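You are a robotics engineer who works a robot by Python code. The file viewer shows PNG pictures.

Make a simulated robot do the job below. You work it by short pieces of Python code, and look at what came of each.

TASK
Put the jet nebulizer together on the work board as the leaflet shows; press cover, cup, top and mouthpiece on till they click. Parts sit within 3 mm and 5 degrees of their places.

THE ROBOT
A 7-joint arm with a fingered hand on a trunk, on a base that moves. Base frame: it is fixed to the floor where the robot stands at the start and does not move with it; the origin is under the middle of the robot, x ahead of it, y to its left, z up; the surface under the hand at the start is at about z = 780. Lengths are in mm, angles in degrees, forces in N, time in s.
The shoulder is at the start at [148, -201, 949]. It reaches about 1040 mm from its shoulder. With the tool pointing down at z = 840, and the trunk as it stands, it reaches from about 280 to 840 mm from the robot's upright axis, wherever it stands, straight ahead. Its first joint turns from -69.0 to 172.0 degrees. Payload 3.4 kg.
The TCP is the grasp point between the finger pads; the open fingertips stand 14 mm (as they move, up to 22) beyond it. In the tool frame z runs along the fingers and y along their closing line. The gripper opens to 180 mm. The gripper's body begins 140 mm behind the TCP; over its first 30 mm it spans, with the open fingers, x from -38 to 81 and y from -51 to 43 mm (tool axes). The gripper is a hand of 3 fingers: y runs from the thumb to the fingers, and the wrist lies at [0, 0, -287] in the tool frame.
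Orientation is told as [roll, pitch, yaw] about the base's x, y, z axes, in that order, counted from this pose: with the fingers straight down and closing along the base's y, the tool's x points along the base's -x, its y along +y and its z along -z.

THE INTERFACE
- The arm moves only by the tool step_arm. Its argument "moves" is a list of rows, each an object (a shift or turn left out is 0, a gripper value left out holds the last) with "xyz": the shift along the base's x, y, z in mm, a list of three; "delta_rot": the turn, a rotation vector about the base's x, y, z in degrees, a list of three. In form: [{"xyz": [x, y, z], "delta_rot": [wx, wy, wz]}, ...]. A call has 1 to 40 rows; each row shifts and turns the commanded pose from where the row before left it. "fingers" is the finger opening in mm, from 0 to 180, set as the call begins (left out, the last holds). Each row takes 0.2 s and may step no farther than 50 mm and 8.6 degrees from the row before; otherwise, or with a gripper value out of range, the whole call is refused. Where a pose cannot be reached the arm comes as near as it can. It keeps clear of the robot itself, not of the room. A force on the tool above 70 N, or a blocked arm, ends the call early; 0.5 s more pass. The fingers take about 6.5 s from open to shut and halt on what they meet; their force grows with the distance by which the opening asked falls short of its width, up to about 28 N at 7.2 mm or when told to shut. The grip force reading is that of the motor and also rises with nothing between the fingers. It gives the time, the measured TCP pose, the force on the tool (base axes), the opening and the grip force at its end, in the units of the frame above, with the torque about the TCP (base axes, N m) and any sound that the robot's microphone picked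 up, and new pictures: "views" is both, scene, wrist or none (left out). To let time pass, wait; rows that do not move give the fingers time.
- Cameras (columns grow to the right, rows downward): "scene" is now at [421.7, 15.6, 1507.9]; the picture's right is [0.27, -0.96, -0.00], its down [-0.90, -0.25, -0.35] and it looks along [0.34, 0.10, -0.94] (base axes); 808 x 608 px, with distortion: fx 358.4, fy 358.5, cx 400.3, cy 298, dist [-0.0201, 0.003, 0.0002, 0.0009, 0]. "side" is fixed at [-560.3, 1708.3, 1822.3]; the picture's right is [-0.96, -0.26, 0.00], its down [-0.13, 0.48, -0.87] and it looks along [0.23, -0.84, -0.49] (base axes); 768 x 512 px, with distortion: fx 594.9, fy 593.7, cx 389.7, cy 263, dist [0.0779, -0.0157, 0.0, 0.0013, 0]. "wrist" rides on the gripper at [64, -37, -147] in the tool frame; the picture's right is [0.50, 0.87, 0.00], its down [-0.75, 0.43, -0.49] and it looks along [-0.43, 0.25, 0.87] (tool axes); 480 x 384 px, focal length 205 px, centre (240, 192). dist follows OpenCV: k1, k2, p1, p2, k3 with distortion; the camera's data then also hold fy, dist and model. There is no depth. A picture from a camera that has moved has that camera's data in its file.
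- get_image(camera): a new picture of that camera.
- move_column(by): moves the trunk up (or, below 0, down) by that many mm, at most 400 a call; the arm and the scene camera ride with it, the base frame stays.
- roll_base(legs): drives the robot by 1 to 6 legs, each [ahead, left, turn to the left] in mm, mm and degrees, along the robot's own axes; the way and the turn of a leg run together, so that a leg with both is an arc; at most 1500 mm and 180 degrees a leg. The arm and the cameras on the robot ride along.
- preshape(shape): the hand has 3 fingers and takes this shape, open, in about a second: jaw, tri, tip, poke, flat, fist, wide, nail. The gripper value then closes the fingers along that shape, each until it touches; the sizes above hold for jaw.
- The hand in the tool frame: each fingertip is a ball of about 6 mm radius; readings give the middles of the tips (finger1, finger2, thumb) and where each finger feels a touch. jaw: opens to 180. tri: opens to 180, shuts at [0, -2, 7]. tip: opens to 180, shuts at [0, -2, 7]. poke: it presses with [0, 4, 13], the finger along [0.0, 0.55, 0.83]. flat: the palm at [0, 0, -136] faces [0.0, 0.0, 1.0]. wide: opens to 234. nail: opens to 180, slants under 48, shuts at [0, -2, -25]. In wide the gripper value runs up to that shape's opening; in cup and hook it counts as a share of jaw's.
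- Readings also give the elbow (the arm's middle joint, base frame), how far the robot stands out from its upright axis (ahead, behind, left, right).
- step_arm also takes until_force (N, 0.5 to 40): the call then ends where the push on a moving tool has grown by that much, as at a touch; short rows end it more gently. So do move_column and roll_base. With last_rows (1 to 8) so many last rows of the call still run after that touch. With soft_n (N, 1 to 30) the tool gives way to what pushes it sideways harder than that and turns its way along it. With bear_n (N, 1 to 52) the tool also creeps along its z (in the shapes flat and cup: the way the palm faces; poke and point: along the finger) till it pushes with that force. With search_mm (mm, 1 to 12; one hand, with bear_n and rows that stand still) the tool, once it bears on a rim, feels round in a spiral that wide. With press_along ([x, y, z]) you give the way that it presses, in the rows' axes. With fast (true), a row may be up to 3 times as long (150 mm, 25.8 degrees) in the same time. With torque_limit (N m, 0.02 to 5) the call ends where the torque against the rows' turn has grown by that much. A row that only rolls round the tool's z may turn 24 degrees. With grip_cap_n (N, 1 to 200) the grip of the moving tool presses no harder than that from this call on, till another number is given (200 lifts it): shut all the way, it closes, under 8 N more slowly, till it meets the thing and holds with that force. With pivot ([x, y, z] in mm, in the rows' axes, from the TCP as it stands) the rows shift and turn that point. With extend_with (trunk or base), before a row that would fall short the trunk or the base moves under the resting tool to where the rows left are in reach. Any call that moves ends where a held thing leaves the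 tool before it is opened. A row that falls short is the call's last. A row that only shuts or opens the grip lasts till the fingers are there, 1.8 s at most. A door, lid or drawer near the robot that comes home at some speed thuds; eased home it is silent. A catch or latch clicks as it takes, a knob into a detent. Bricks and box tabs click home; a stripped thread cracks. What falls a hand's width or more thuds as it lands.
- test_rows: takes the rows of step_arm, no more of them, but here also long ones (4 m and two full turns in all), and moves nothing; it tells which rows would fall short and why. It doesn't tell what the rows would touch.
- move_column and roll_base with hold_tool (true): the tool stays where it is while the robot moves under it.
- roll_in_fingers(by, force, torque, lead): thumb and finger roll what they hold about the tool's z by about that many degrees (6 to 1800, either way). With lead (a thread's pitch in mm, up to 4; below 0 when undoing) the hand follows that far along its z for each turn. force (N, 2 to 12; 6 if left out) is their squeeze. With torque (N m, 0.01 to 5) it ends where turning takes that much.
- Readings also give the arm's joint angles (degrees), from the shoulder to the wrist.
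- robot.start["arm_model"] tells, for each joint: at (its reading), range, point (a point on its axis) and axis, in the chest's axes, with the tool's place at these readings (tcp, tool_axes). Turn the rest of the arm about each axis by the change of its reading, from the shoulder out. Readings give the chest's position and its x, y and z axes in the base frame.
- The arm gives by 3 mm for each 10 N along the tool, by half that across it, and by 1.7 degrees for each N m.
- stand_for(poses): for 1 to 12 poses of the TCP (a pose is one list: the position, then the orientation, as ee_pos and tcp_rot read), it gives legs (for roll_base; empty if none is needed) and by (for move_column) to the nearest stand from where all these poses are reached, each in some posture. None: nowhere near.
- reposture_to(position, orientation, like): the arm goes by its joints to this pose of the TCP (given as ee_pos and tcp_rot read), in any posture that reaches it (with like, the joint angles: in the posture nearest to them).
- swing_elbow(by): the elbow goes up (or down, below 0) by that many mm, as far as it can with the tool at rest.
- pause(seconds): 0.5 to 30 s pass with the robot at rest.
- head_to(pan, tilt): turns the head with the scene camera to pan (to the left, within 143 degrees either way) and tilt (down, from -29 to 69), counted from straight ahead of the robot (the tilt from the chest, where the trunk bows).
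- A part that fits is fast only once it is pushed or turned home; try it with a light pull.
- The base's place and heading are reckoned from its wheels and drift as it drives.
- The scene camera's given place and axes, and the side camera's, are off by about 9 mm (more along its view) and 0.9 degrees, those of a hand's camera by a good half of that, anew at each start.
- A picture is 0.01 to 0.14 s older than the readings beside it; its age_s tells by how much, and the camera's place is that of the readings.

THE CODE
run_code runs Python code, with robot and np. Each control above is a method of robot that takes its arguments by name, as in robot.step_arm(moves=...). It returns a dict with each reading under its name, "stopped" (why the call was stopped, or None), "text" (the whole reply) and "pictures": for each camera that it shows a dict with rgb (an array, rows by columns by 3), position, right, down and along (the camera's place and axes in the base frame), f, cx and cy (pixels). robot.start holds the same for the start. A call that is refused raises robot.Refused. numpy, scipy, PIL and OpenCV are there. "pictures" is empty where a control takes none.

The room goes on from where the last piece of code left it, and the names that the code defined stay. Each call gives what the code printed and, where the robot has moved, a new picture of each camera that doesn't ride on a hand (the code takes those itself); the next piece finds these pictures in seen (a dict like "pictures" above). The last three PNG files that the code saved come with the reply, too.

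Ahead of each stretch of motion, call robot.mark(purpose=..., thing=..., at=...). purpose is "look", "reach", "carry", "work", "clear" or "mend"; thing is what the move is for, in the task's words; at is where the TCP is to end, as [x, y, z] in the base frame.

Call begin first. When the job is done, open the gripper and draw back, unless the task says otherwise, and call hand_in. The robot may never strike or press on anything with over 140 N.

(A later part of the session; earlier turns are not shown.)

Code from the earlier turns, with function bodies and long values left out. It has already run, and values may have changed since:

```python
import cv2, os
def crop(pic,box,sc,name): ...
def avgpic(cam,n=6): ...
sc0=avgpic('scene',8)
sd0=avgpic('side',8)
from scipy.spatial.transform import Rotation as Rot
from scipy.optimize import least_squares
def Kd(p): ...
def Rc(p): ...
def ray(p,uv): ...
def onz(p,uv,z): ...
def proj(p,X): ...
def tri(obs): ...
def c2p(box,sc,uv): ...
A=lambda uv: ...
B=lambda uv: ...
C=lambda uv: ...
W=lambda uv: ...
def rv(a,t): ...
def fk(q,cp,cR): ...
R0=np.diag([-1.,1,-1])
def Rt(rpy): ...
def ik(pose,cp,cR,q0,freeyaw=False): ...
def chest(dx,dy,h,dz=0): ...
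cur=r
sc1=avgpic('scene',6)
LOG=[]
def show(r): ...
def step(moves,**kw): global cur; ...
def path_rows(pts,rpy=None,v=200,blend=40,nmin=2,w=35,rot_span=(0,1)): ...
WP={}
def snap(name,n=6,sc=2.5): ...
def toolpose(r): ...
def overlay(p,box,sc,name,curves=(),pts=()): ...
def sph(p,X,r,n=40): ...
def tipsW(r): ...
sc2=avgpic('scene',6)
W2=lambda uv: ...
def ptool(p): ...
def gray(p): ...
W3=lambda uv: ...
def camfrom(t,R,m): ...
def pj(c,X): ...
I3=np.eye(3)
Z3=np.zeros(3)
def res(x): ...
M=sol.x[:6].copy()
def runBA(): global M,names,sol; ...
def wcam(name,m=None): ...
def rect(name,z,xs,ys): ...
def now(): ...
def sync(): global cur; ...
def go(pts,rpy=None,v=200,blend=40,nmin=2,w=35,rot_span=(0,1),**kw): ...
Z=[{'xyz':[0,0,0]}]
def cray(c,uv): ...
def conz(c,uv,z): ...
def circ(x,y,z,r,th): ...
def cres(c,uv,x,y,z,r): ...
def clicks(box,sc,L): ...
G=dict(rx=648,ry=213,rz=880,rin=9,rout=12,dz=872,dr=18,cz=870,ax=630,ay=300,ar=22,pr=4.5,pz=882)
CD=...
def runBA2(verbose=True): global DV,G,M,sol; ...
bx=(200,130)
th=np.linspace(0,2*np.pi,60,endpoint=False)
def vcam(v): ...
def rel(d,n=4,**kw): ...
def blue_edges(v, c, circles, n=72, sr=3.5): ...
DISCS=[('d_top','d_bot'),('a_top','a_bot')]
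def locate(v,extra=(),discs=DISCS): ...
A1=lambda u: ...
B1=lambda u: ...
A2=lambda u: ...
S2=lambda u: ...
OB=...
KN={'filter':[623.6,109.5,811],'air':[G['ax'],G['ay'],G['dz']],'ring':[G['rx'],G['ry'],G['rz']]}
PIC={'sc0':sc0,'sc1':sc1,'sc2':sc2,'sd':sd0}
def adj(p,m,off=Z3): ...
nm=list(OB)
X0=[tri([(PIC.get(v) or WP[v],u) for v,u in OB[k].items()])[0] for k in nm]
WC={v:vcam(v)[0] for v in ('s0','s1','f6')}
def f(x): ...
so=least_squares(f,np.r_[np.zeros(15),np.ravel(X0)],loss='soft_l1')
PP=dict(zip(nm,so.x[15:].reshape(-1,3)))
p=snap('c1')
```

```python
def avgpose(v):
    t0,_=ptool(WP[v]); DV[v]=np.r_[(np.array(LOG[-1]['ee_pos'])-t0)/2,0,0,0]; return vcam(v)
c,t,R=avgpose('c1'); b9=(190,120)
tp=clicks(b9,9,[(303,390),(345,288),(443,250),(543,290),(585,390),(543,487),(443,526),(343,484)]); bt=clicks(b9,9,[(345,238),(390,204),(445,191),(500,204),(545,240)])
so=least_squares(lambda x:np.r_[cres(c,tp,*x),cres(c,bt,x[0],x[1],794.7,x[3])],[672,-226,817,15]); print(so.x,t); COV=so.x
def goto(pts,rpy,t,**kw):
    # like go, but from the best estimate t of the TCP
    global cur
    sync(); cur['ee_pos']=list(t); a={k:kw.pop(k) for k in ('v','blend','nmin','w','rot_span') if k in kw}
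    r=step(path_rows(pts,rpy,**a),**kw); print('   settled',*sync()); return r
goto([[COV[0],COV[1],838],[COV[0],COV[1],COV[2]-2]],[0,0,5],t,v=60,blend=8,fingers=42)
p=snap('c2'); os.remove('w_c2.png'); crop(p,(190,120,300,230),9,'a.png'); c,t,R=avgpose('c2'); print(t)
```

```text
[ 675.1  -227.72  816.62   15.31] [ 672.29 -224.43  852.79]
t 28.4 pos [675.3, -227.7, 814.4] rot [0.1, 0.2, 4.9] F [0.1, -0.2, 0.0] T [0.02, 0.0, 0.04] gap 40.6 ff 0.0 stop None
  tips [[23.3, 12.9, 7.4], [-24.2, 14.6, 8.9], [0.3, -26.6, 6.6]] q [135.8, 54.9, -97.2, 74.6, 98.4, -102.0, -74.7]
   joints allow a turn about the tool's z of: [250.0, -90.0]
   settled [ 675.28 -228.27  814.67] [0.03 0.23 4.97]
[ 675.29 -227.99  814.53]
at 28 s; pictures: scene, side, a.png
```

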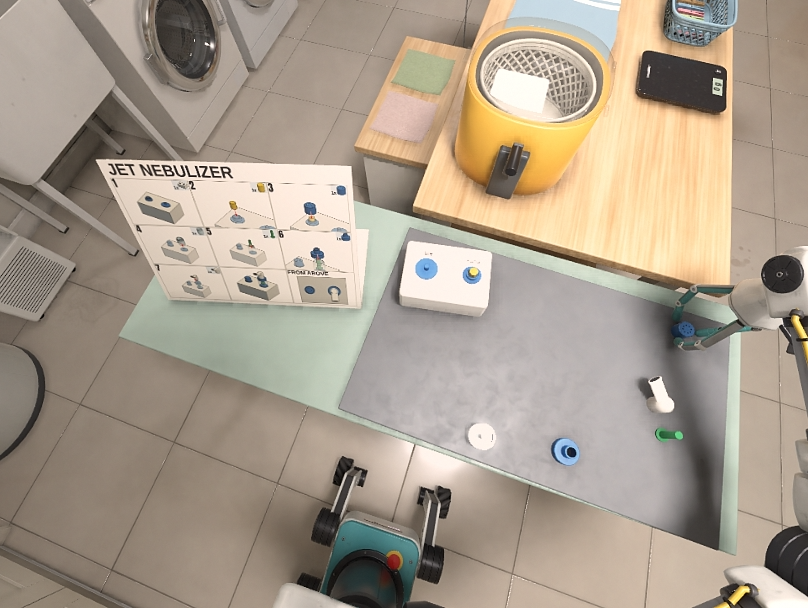

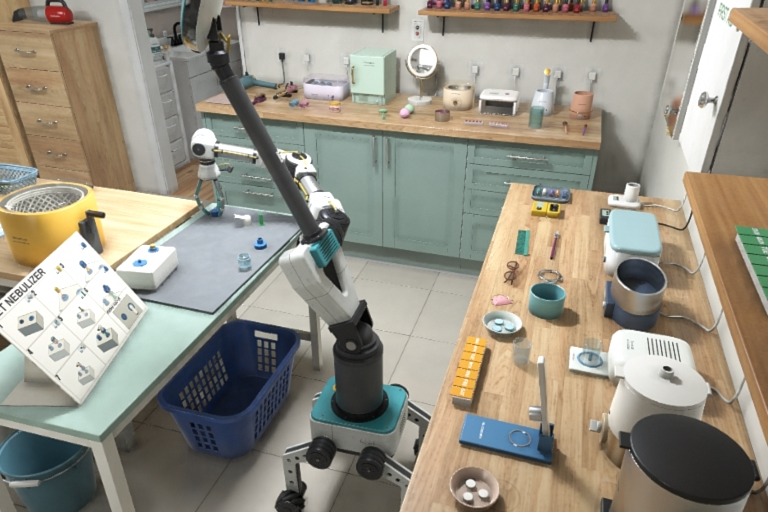

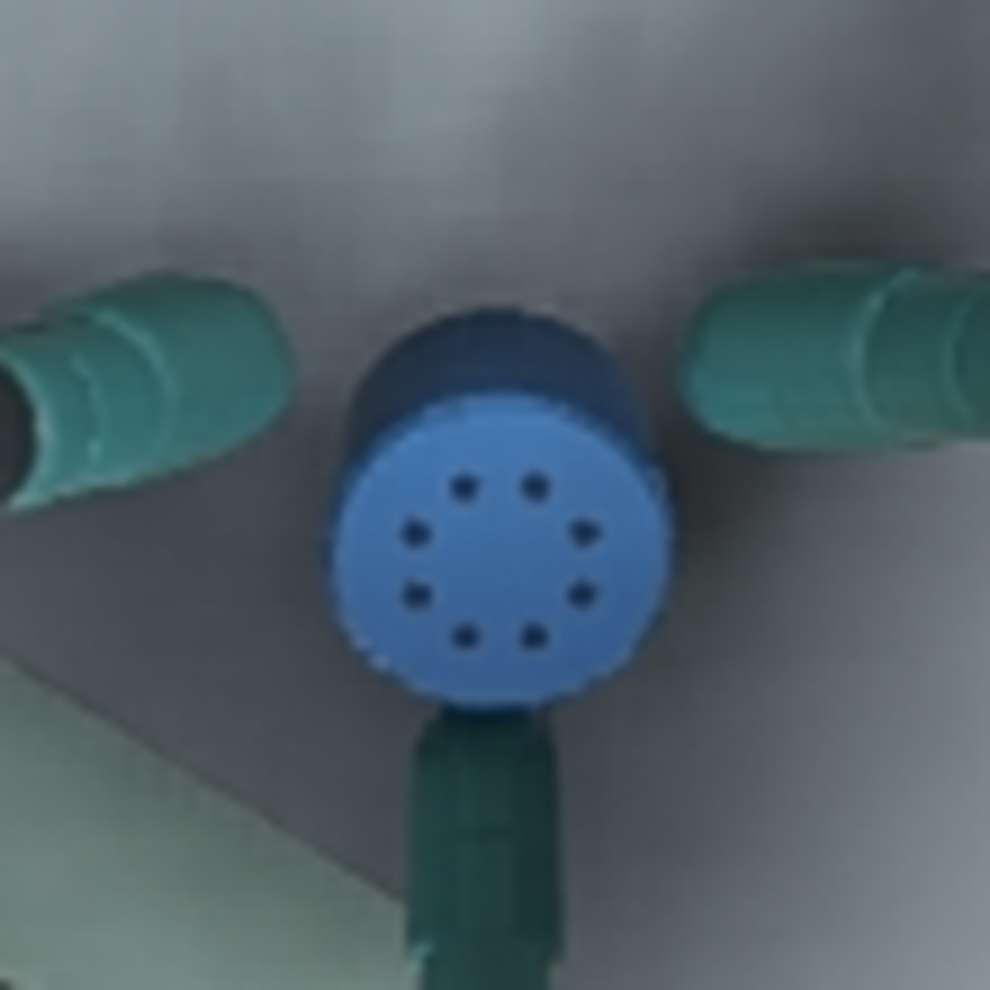

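```python
step(Z*5,fingers=0,grip_cap_n=22)
p=snap('c3'); os.remove('w_c3.png'); crop(p,(200,130,290,215),12,'a.png'); c,t,R=avgpose('c3'); print(t)
```

```text
t 30.3 pos [675.2, -228.1, 814.8] rot [0.1, 0.2, 4.9] F [0.4, -0.1, 0.5] T [0.05, -0.03, 0.0] gap 28.0 ff 22.3 stop None
  tips [[16.8, 9.2, 6.6], [-17.4, 9.8, 7.5], [0.2, -15.7, 5.2]] q [135.9, 54.9, -97.2, 74.6, 98.4, -102.0, -74.7]
   mean force: [0.01, -0.03, -0.11] | touch: [[13.9, 8.0, 6.5], [-13.9, 8.8, 7.5], [0.1, -13.2, 5.4]] | joints allow a turn about the tool's z of: [250.0, -90.0]
[ 675.13 -228.4   814.93]
at 30 s; pictures: scene, side, a.png
```

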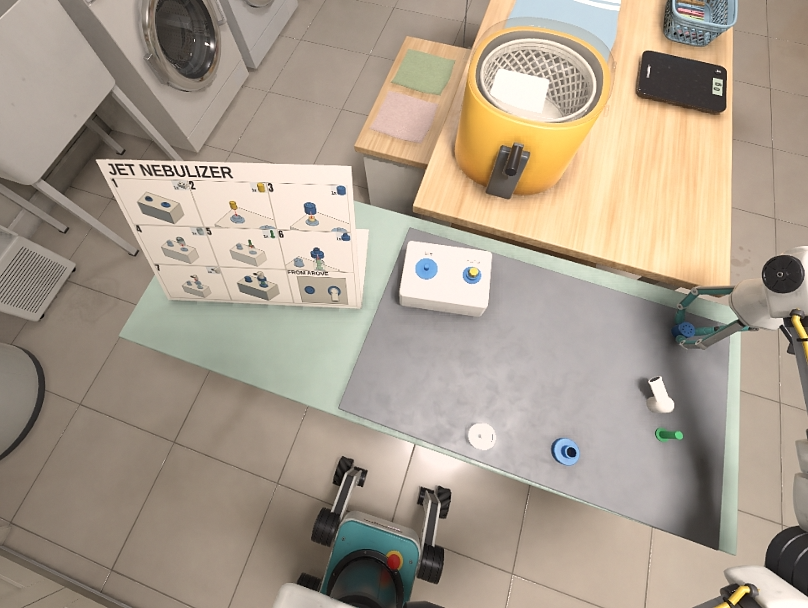

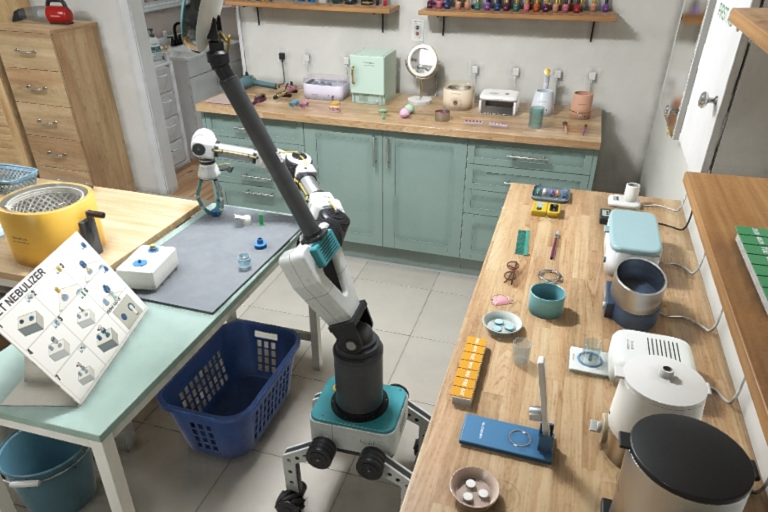

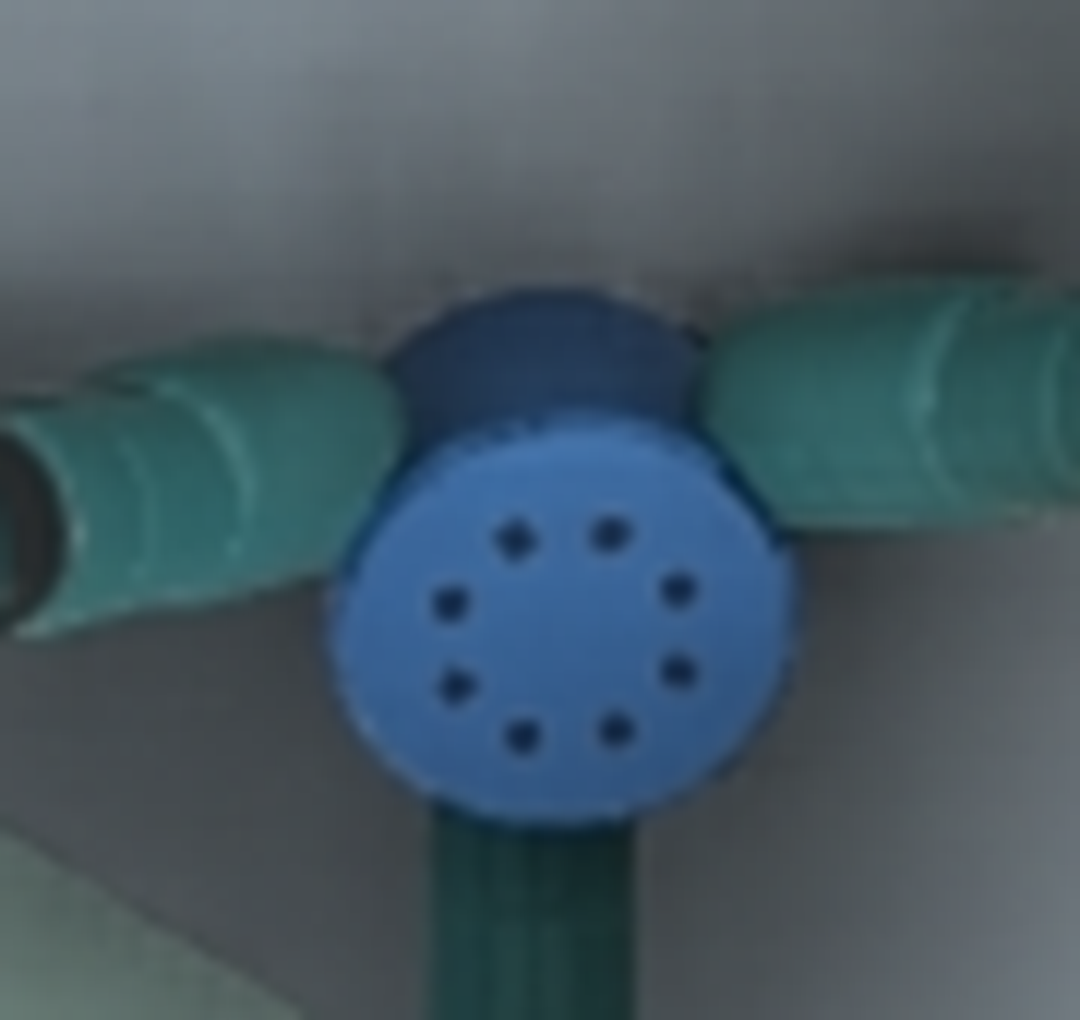

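```python
robot.mark(purpose='carry',thing='cover',at=[643.6,209,892])
goto([[675,-228,880],[655,90,930],[643.5,208.8,930],[643.5,208.8,913]],[0,0,10],t,v=200,blend=35)
p=snap('c4'); crop(p,(200,130,290,215),12,'a.png'); E=locate('c4',discs=DISCS[1:]); c,t,R=vcam('c4'); print('ring in tool',R.T@(np.array([G['rx'],G['ry'],G['rz']])-t))
overlay(p,(200,130,360,240),8,'b.png',[pj(c,circ(*[G[k] for k in CD[n]],th)) for n in ['d_bot','a_top','p_top']])
```

```text
t 34.5 pos [642.7, 208.4, 912.7] rot [0.1, -0.2, 10.1] F [0.3, -0.1, -1.1] T [0.01, -0.02, 0.01] gap 27.8 ff 22.5 stop None
  tips [[16.7, 10.2, 6.7], [-17.5, 10.8, 7.4], [0.2, -15.7, 5.2]] q [144.5, 21.1, -91.2, 83.8, 115.1, -101.4, -34.8]
   touch: [[14.2, 9.3, 6.9], [-13.6, 8.9, 7.0], [-0.3, -13.0, 5.1]] | joints allow a turn about the tool's z of: [230.0, -140.0]
   settled [642.48 208.86 913.7 ] [ 0.1  -0.12 10.13]
c4 tcp [642.32 209.01 913.17] d [-0.16  0.15 -0.53 -0.01  0.01  0.01] [('a_top', 38), ('a_bot', 22)] rms 0.14941923715932154
ring in tool [-1.45  1.5  34.64]
at 35 s; pictures: scene, side, w_c4.png, a.png, b.png
```

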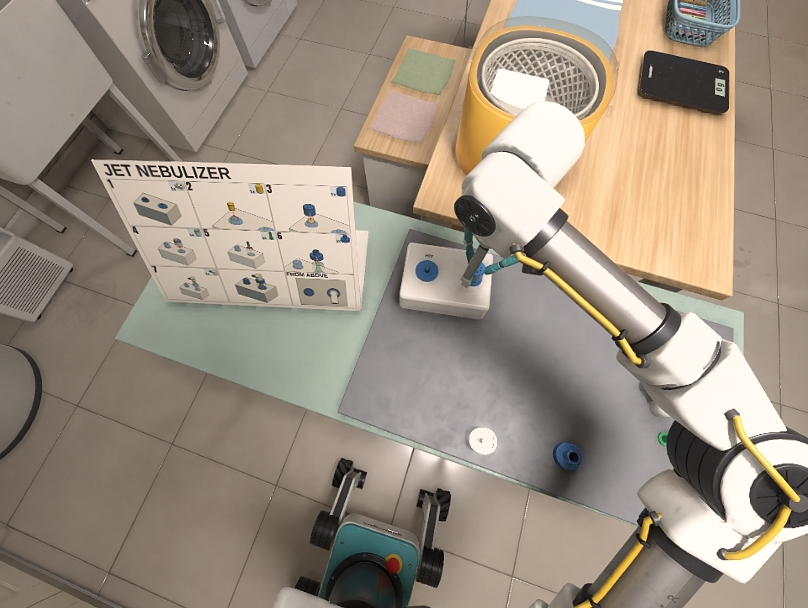

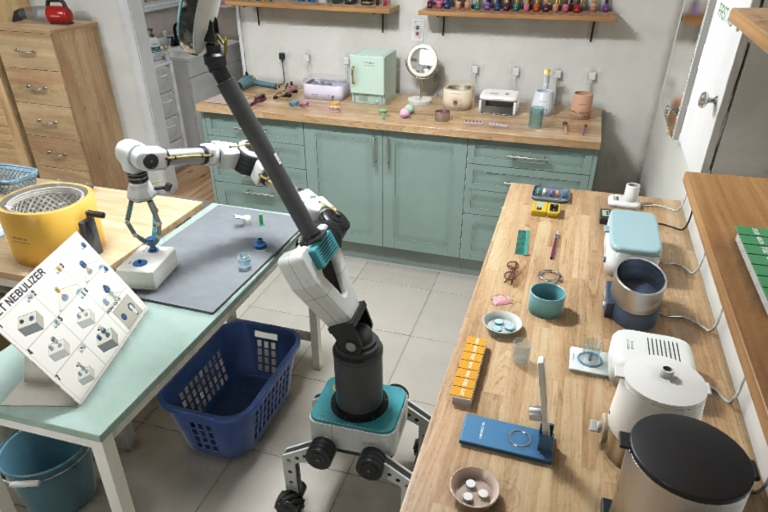

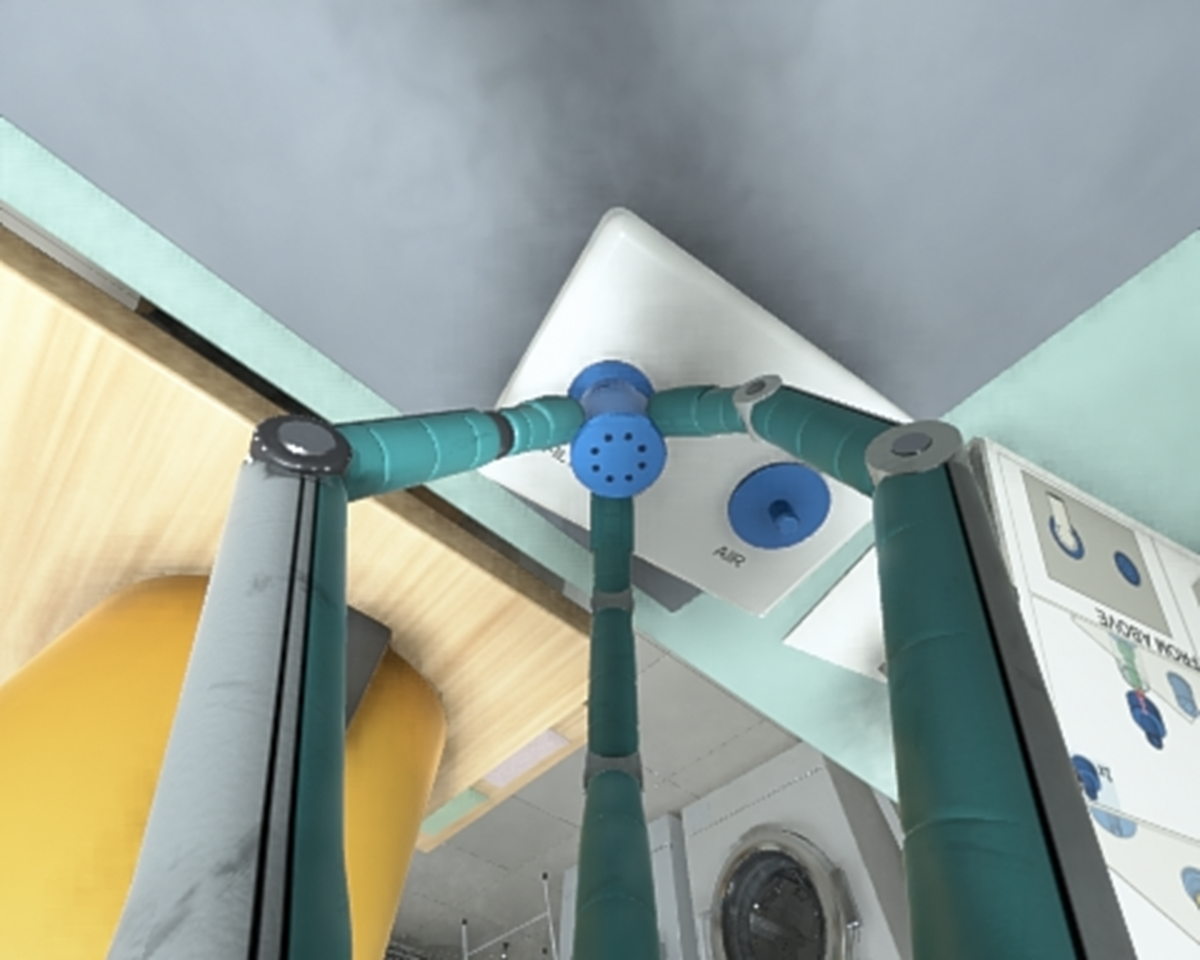

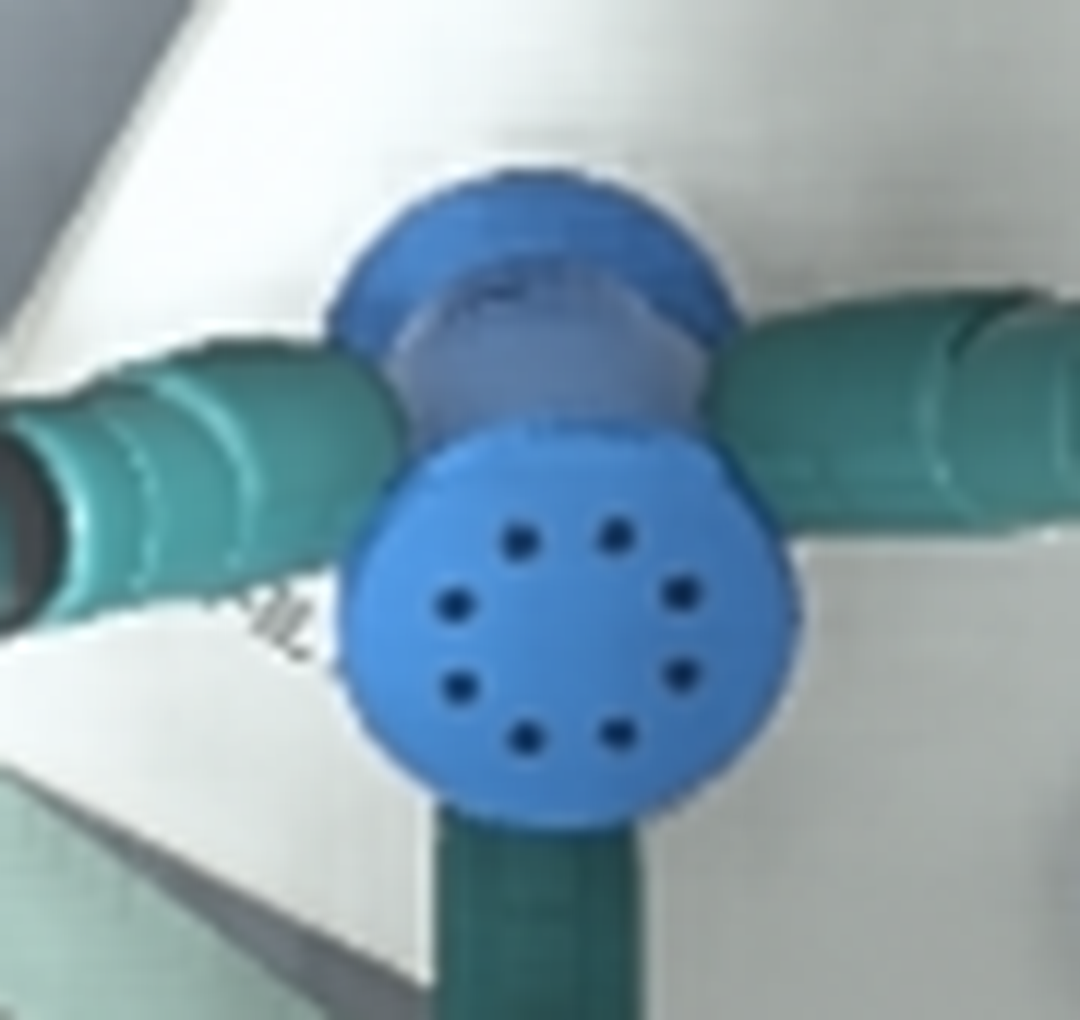

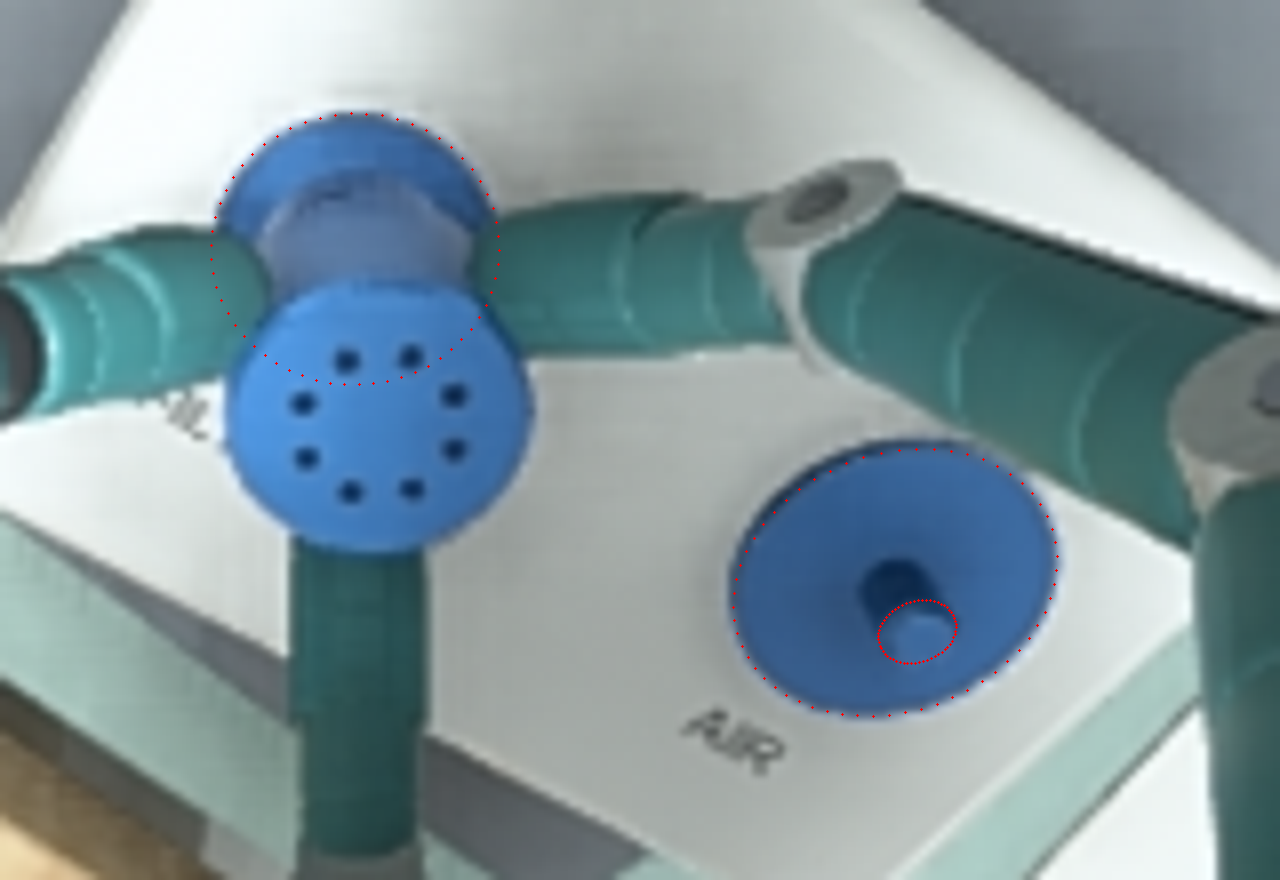

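```python
ct=camfrom(Z3,I3,M)
def holes(v,guess):
    g=WP[v]['rgb'].mean(2); out=[]
    for u in guess:
        x0,y0=int(round(u[0])),int(round(u[1])); w=g[y0-2:y0+3,x0-2:x0+3]; w=np.clip(np.percentile(w,70)-w,0,None); yy,xx=np.mgrid[-2:3,-2:3]
        out.append([x0+(w*xx).sum()/w.sum(),y0+(w*yy).sum()/w.sum()])
    return np.array(out)
h1=holes('c1',clicks(b9,9,[(413,330),(471,329),(513,368),(513,422),(471,461),(415,461),(374,423),(372,370)]))
h2=holes('c2',clicks(b9,9,[(464,487),(535,487),(584,532),(582,594),(534,637),(465,637),(417,595),(416,533)]))
h4=holes('c4',clicks(bx,12,[(520,542),(616,536),(681,594),(681,674),(618,733),(526,739),(460,687),(455,605)]))
c1=vcam('c1')[0];c2=vcam('c2')[0]
for z in (815,816,817,818):
    a=conz(c1,h1,z);b=conz(c2,h2,z); print(z,a.mean(0),b.mean(0),np.linalg.norm(a-a.mean(0),axis=1).mean(),np.linalg.norm(b-b.mean(0),axis=1).mean())
bt2=clicks(b9,9,[(360,400),(410,335),(495,307),(580,330),(635,395)]); bt4=clicks(bx,12,[(385,360),(450,305),(555,280),(650,306),(705,350)]);bt3=clicks(bx,12,[(385,365),(450,312),(550,287),(640,305),(700,348)])
for z in (-1,-2,-3):
    a=conz(ct,h2,z).mean(0); so=least_squares(lambda x:cres(ct,bt2,a[0],a[1],x[0],15.2),[20]); H=so.x[0]-z
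    b=conz(ct,h4,z).mean(0); print(z,'free',a,'H',H,'held top',b,'bottom',least_squares(lambda x:cres(ct,bt4,x[0],x[1],z+H,15.2),[0,0]).x,least_squares(lambda x:cres(ct,bt3,x[0],x[1],z+H,15.2),[0,0]).x)
```

```text
815 [ 676.08 -227.11  815.  ] [ 676.48 -225.87  815.  ] 8.111548714593319 8.115375558820094
816 [ 675.74 -227.33  816.  ] [ 676.08 -226.18  816.  ] 8.067910875398333 8.060446942135751
817 [ 675.4  -227.55  817.  ] [ 675.67 -226.49  817.  ] 8.02427303620338 8.005518325451398
818 [ 675.07 -227.77  818.  ] [ 675.27 -226.79  818.  ] 7.980635197008398 7.950589708767082
-1 free [-1.14  1.86 -1.  ] H 24.630585047295156 held top [-0.86  3.57 -1.  ] bottom [-0.26  1.84] [-0.57  2.13]
-2 free [-0.71  1.59 -2.  ] H 24.072700939335 held top [-0.42  3.29 -2.  ] bottom [0.17 1.56] [-0.14  1.86]
-3 free [-0.27  1.32 -3.  ] H 23.513529870160376 held top [ 0.01  3.   -3.  ] bottom [0.6  1.29] [0.3  1.58]
at 35 s; pictures: none, as the robot has not moved
```

```python
def level(up_tool,yaw):
    R=Rt([0,0,yaw]); u=R@np.array(up_tool,float); u/=np.linalg.norm(u); ax=np.cross(u,[0,0,1]); 
    Rn=Rot.from_rotvec(ax/max(np.linalg.norm(ax),1e-9)*np.arcsin(np.linalg.norm(ax))).as_matrix()@R
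    return Rn,list(Rot.from_matrix(Rn@R0.T).as_euler('xyz',degrees=True))
cb=np.array([0.4,1.55,20]); Rn,rpy=level([-0.3/23,1.4/23,-1],10); print(rpy)
RING=np.array([G['rx'],G['ry'],G['rz']])
tgt=RING+[0,0,2.5]-Rn@cb; print(tgt)
goto([tgt+[0,0,8],tgt],rpy,t,v=20,blend=3,rot_span=(0,.6))
p=snap('c5'); os.remove('w_c5.png'); E=locate('c5',discs=DISCS[1:]); c,t,R=vcam('c5'); print('cover bottom - ring',t+R@cb-RING)
overlay(p,(200,130,290,215),12,'a.png',[pj(c,circ(*[G[k] for k in CD[n]],th)) for n in ['d_bot']])
```

```text
[3.4832714689976694, -0.7459134673724741, 9.977318954916504]
[644.17 208.12 900.91]
t 36.2 pos [646.0, 207.1, 898.4] rot [3.0, -0.9, 10.2] F [-0.2, 0.0, 0.6] T [0.0, 0.01, -0.01] gap 26.4 ff 22.1 stop None
  tips [[16.1, 11.4, 6.7], [-15.4, 10.1, 6.6], [0.2, -16.2, 6.1]] q [142.8, 23.7, -90.5, 86.3, 114.5, -98.5, -34.8]
   touch: [[14.4, 9.3, 7.2], [-13.8, 10.0, 6.9], [0.1, -12.1, 6.5]] | joints allow a turn about the tool's z of: [230.0, -140.0]
   settled [644.6  205.61 899.87] [ 2.95 -0.94 10.17]
c5 tcp [645.06 206.46 899.26] d [ 0.46  0.85 -0.61 -0.   -0.   -0.  ] [('a_top', 37), ('a_bot', 23)] rms 0.1347484827737647
cover bottom - ring [ 0.98 -1.83  0.82]
at 36 s; pictures: scene, side, a.png
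```

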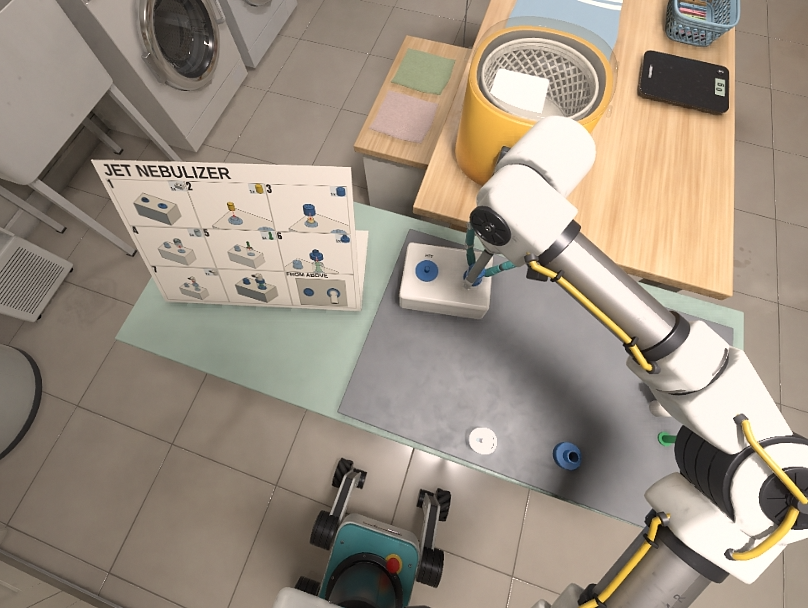

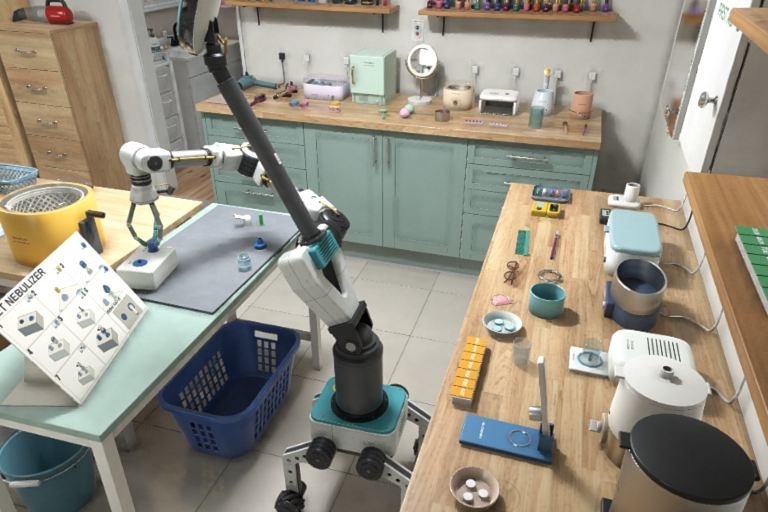

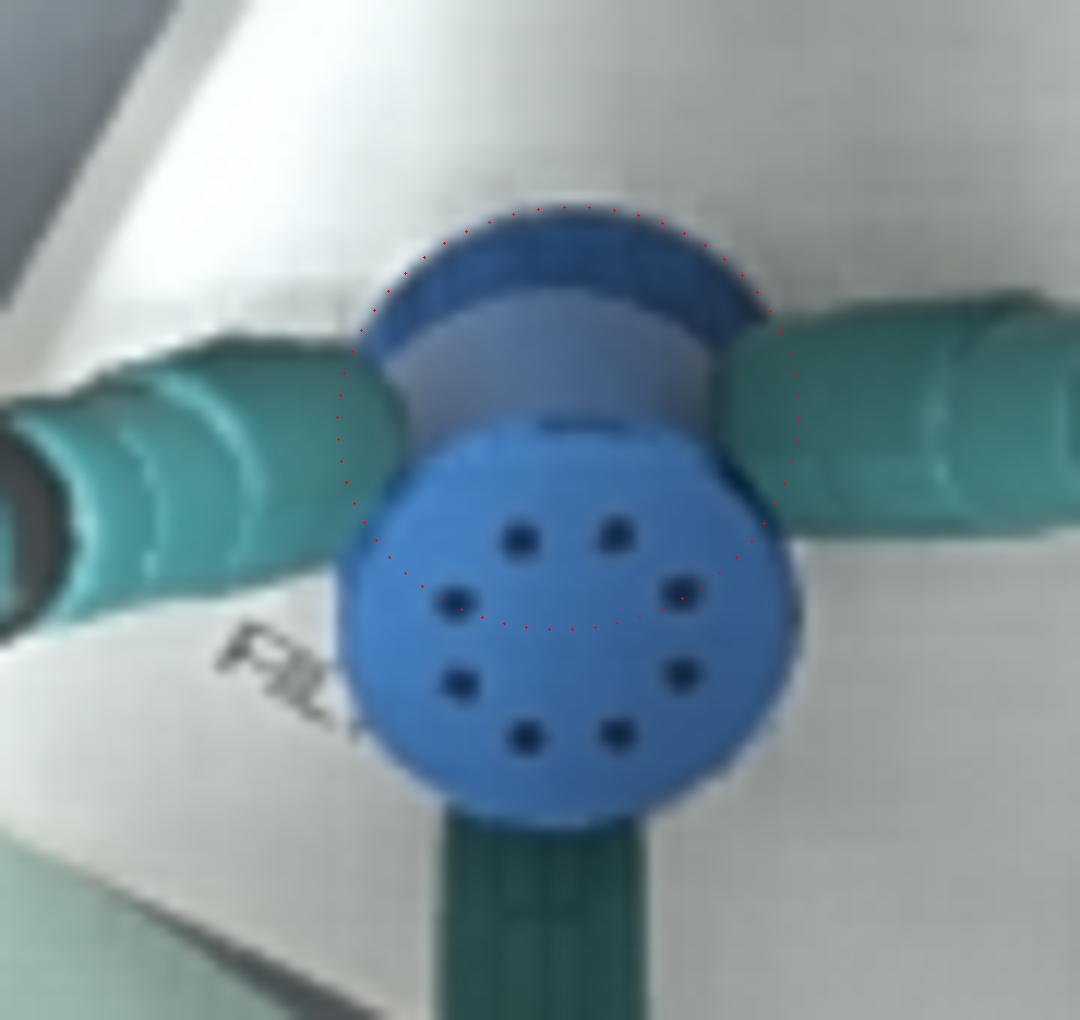

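```python
step([{'xyz':[-0.5,0.8,0.2]},{'xyz':[-0.3,0.5,0]},{'xyz':[0,0,-0.5]}]+[{'xyz':[0,0,-1]}]*7,until_force=5)
def chk(v,pt,ref,discs=DISCS[1:],ov=('d_bot',)):
    global c,t,R
    p=snap(v); os.remove('w_%s.png'%v); locate(v,discs=discs); c,t,R=vcam(v); print('part - ref',t+R@pt-ref)
    overlay(p,(200,130,290,215),12,'a.png',[pj(c,circ(*[G[k] for k in CD[n]],th)) for n in ov])
chk('c6',cb,RING)
```

```text
t 38.6 pos [643.6, 209.1, 891.8] rot [2.9, -1.0, 10.1] F [0.6, -0.8, 1.3] T [0.0, 0.0, -0.02] gap 26.6 ff 21.9 stop None
  tips [[16.1, 10.5, 7.7], [-15.4, 10.1, 6.6], [0.2, -16.2, 6.1]] q [142.3, 23.9, -90.5, 87.4, 114.1, -97.9, -34.1]
   touch: [[14.0, 9.1, 6.8], [-13.5, 10.1, 6.5], [0.4, -12.8, 6.4]] | joints allow a turn about the tool's z of: [230.0, -140.0]
c6 tcp [643.58 208.71 891.89] d [-0.17  1.09 -0.06  0.    0.    0.  ] [('a_top', 40), ('a_bot', 25)] rms 0.10786405245740872
part - ref [-0.5   0.42 -6.54]
at 39 s; pictures: scene, side, a.png
```

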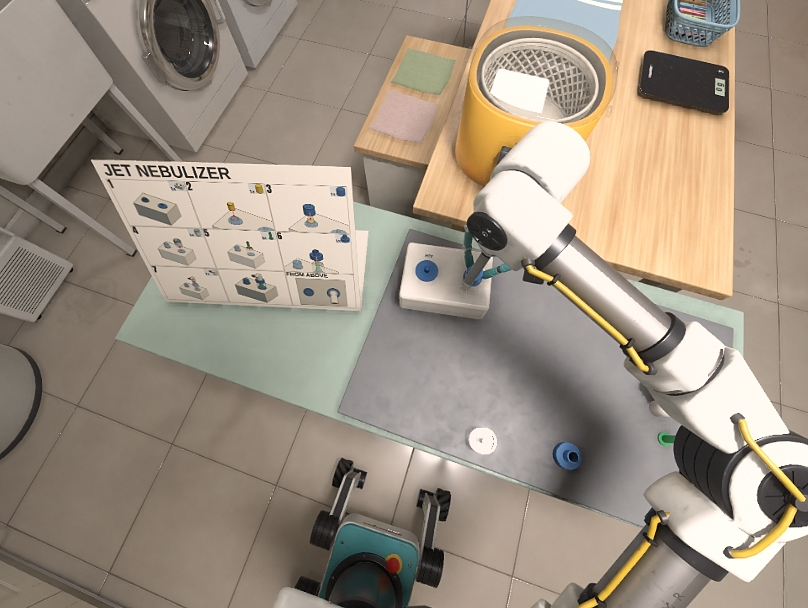

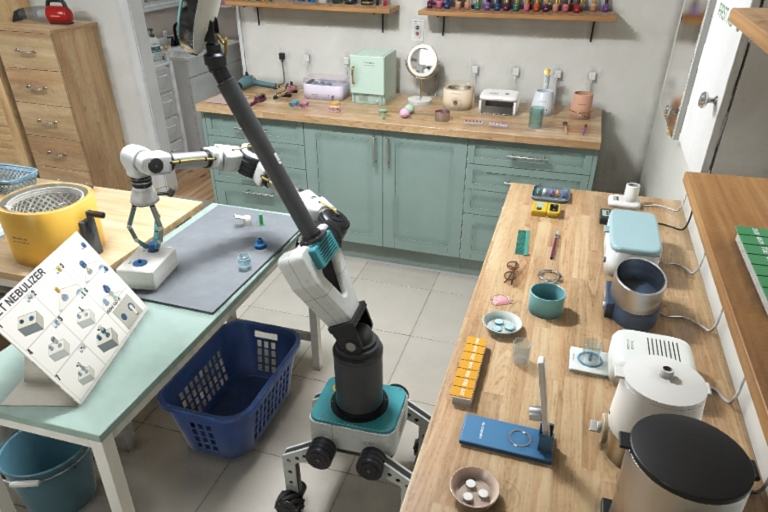

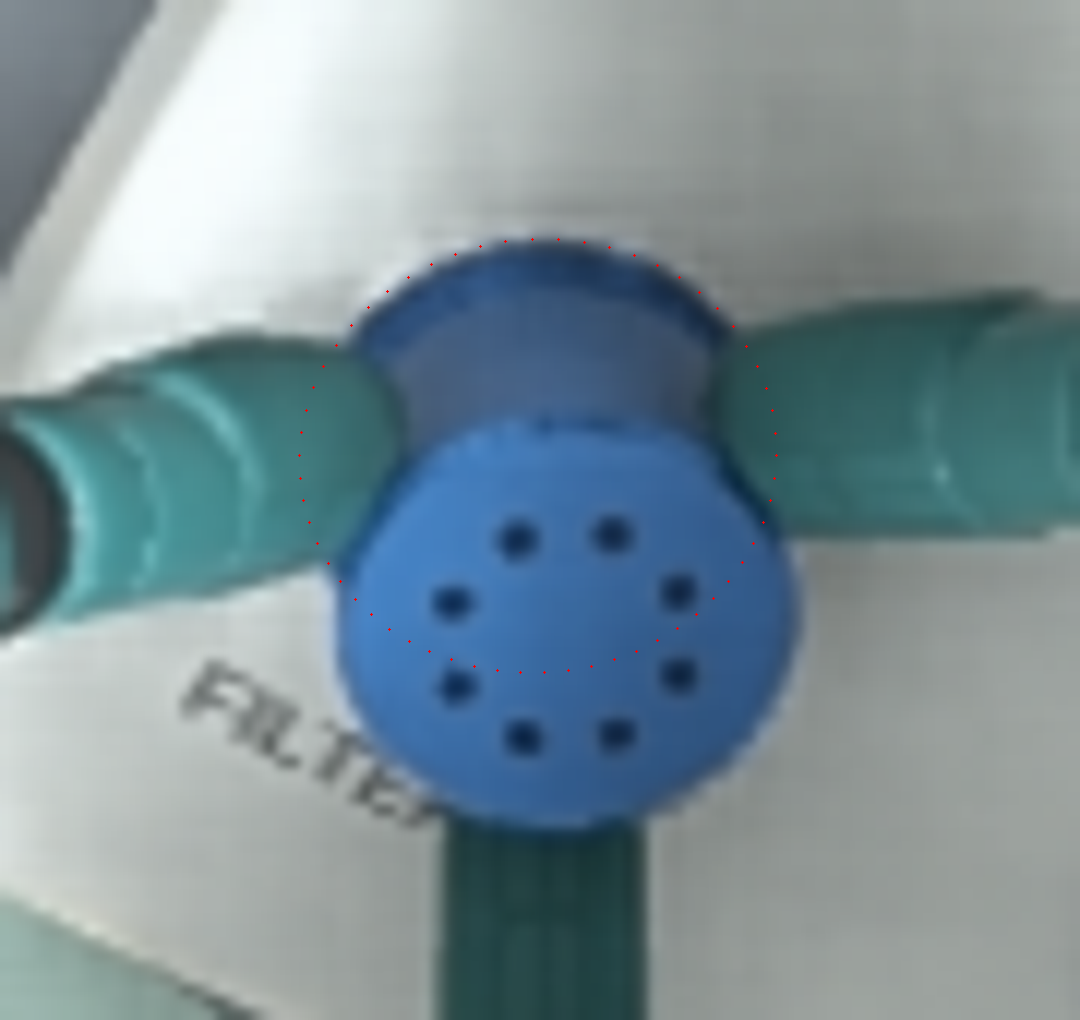

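```python
robot.mark(purpose='work',thing='cover',at=[643.6,208.7,890])
step([{'xyz':[0,0,-1]}]*8,until_force=18)
chk('c7',cb,RING)
```

```text
t 40.4 pos [644.6, 207.2, 889.0] rot [2.9, -1.1, 10.0] F [1.6, -0.9, 10.7] T [-0.05, 0.02, -0.03] gap 26.6 ff 22.1 stop None
  tips [[16.1, 10.5, 7.7], [-16.4, 10.7, 6.7], [0.2, -16.2, 6.1]] q [141.9, 24.0, -90.4, 87.4, 113.7, -97.7, -34.0]
   touch: [[12.5, 9.0, 6.6], [-13.6, 10.2, 7.2], [-0.1, -13.0, 6.0]] | joints allow a turn about the tool's z of: [230.0, -140.0] | heard: snap
c7 tcp [644.02 209.07 889.4 ] d [ 0.35  0.77  0.57  0.04  0.   -0.  ] [('a_top', 40), ('a_bot', 25)] rms 0.11831033126862454
part - ref [ 0.02  0.81 -9.03]
at 40 s; pictures: scene, side, a.png
```

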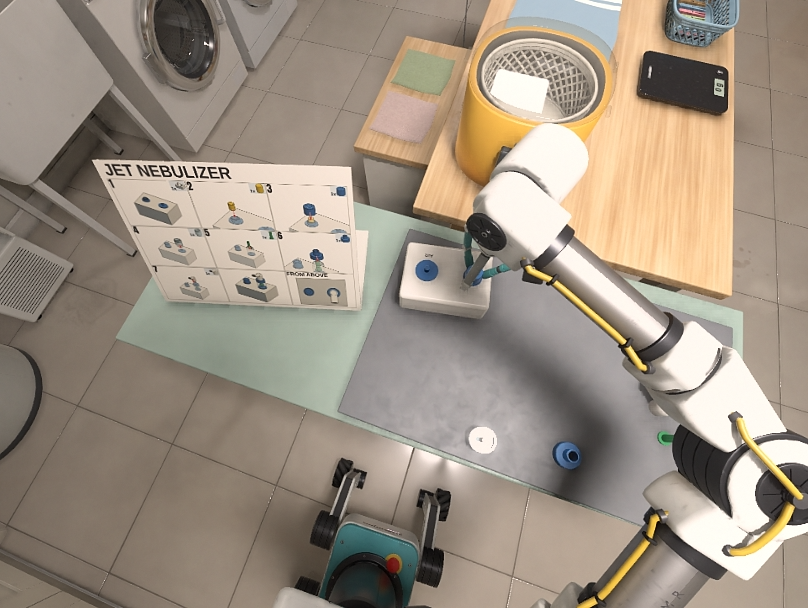

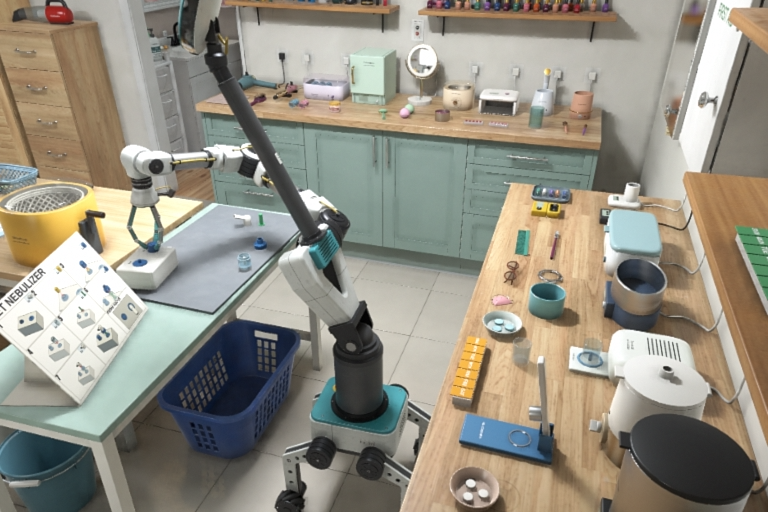

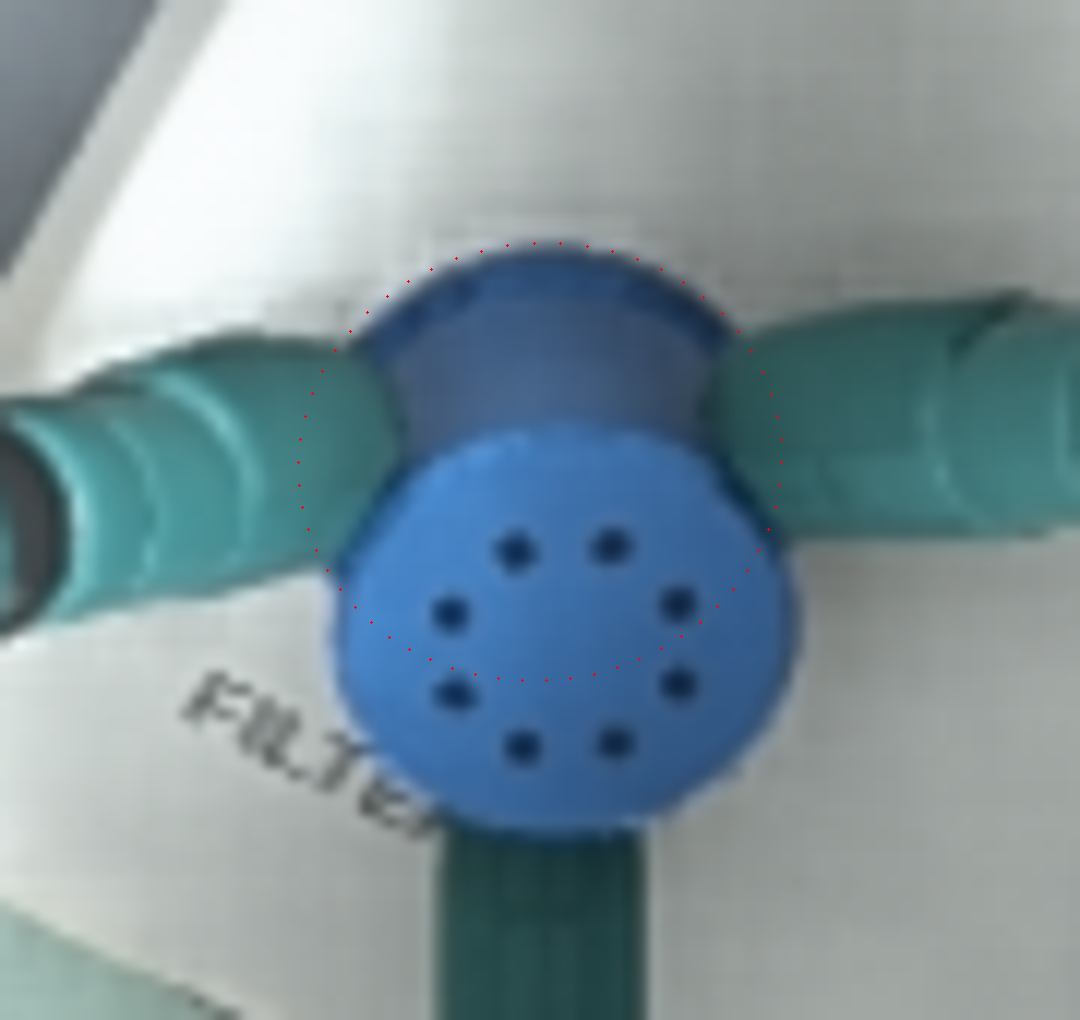

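```python
step([{'xyz':[0,0,1.8]}]*4+Z*3)
```

```text
t 42.1 pos [645.8, 208.4, 891.8] rot [3.0, -0.9, 10.1] F [1.6, -1.3, -1.3] T [-0.02, 0.01, 0.02] gap 26.6 ff 21.7 stop None
  tips [[16.1, 10.5, 7.7], [-16.4, 10.6, 6.7], [0.2, -16.2, 6.1]] q [142.0, 23.8, -90.2, 87.3, 113.8, -98.2, -34.0]
   mean force: [0.79, -1.73, -0.19] | touch: [[13.9, 9.6, 7.2], [-14.0, 9.8, 6.8], [0.1, -12.6, 5.6]] | joints allow a turn about the tool's z of: [230.0, -140.0]
at 42 s; pictures: scene, side
```

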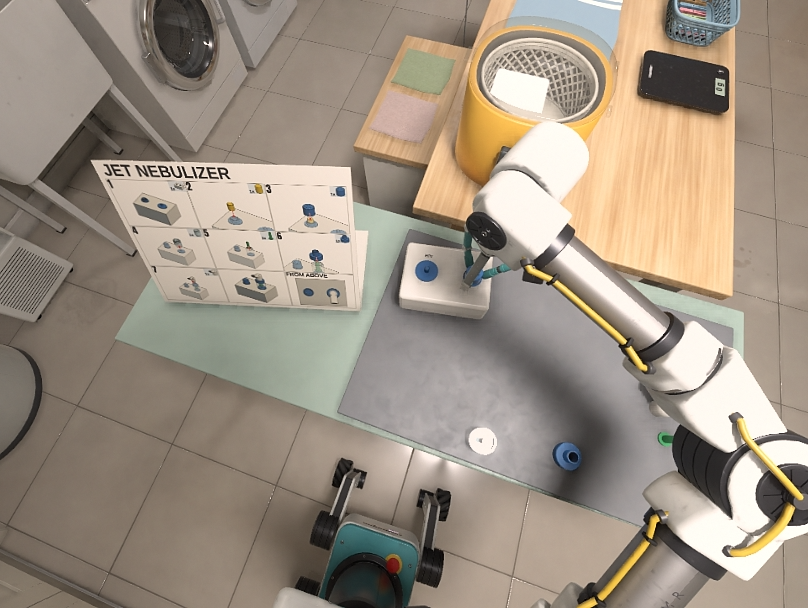

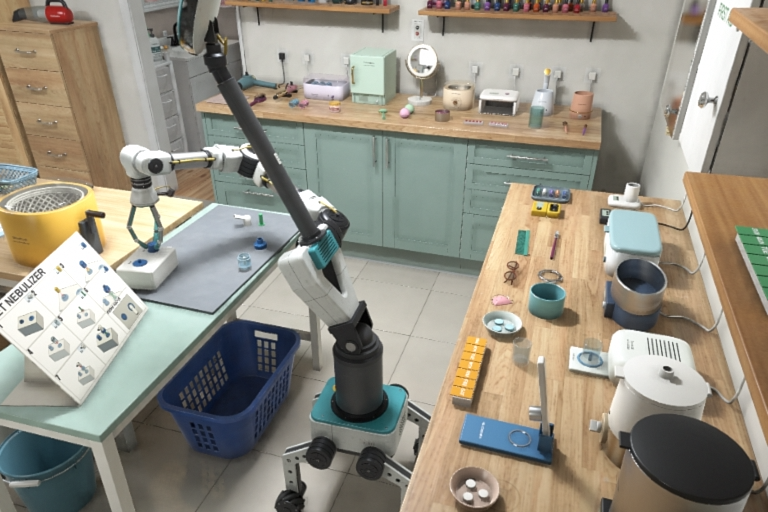

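```python
step([{'xyz':[0,-0.1,0.7]}]*3+Z*3,until_force=2.5)
chk('c8',cb,RING)
```

```text
t 43.3 pos [645.4, 208.5, 891.7] rot [3.0, -1.0, 10.0] F [3.4, -0.7, -0.9] T [-0.1, 0.01, 0.01] gap 26.8 ff 22.0 stop stopped in row 3: the force on the tool changed by as much as was asked; the commanded pose now lies on the row's line, as far along as the tool got
  tips [[16.1, 10.5, 7.7], [-17.8, 11.1, 6.6], [0.2, -16.2, 6.1]] q [142.0, 24.0, -90.1, 87.6, 113.7, -98.1, -33.8]
   touch: [[12.9, 9.7, 7.5], [-14.2, 11.0, 7.1], [-0.6, -13.4, 5.7]] | joints allow a turn about the tool's z of: [230.0, -140.0] | stopped in row 3: the force on the tool changed by as much as was asked; the commanded pose now lies on the row's line, as far along as the tool got
c8 tcp [643.61 208.79 891.28] d [-0.44  0.69  0.51  0.01  0.01  0.02] [('a_top', 40), ('a_bot', 25)] rms 0.12560830064503953
part - ref [-0.46  0.46 -7.15]
at 43 s; pictures: scene, side, a.png
```

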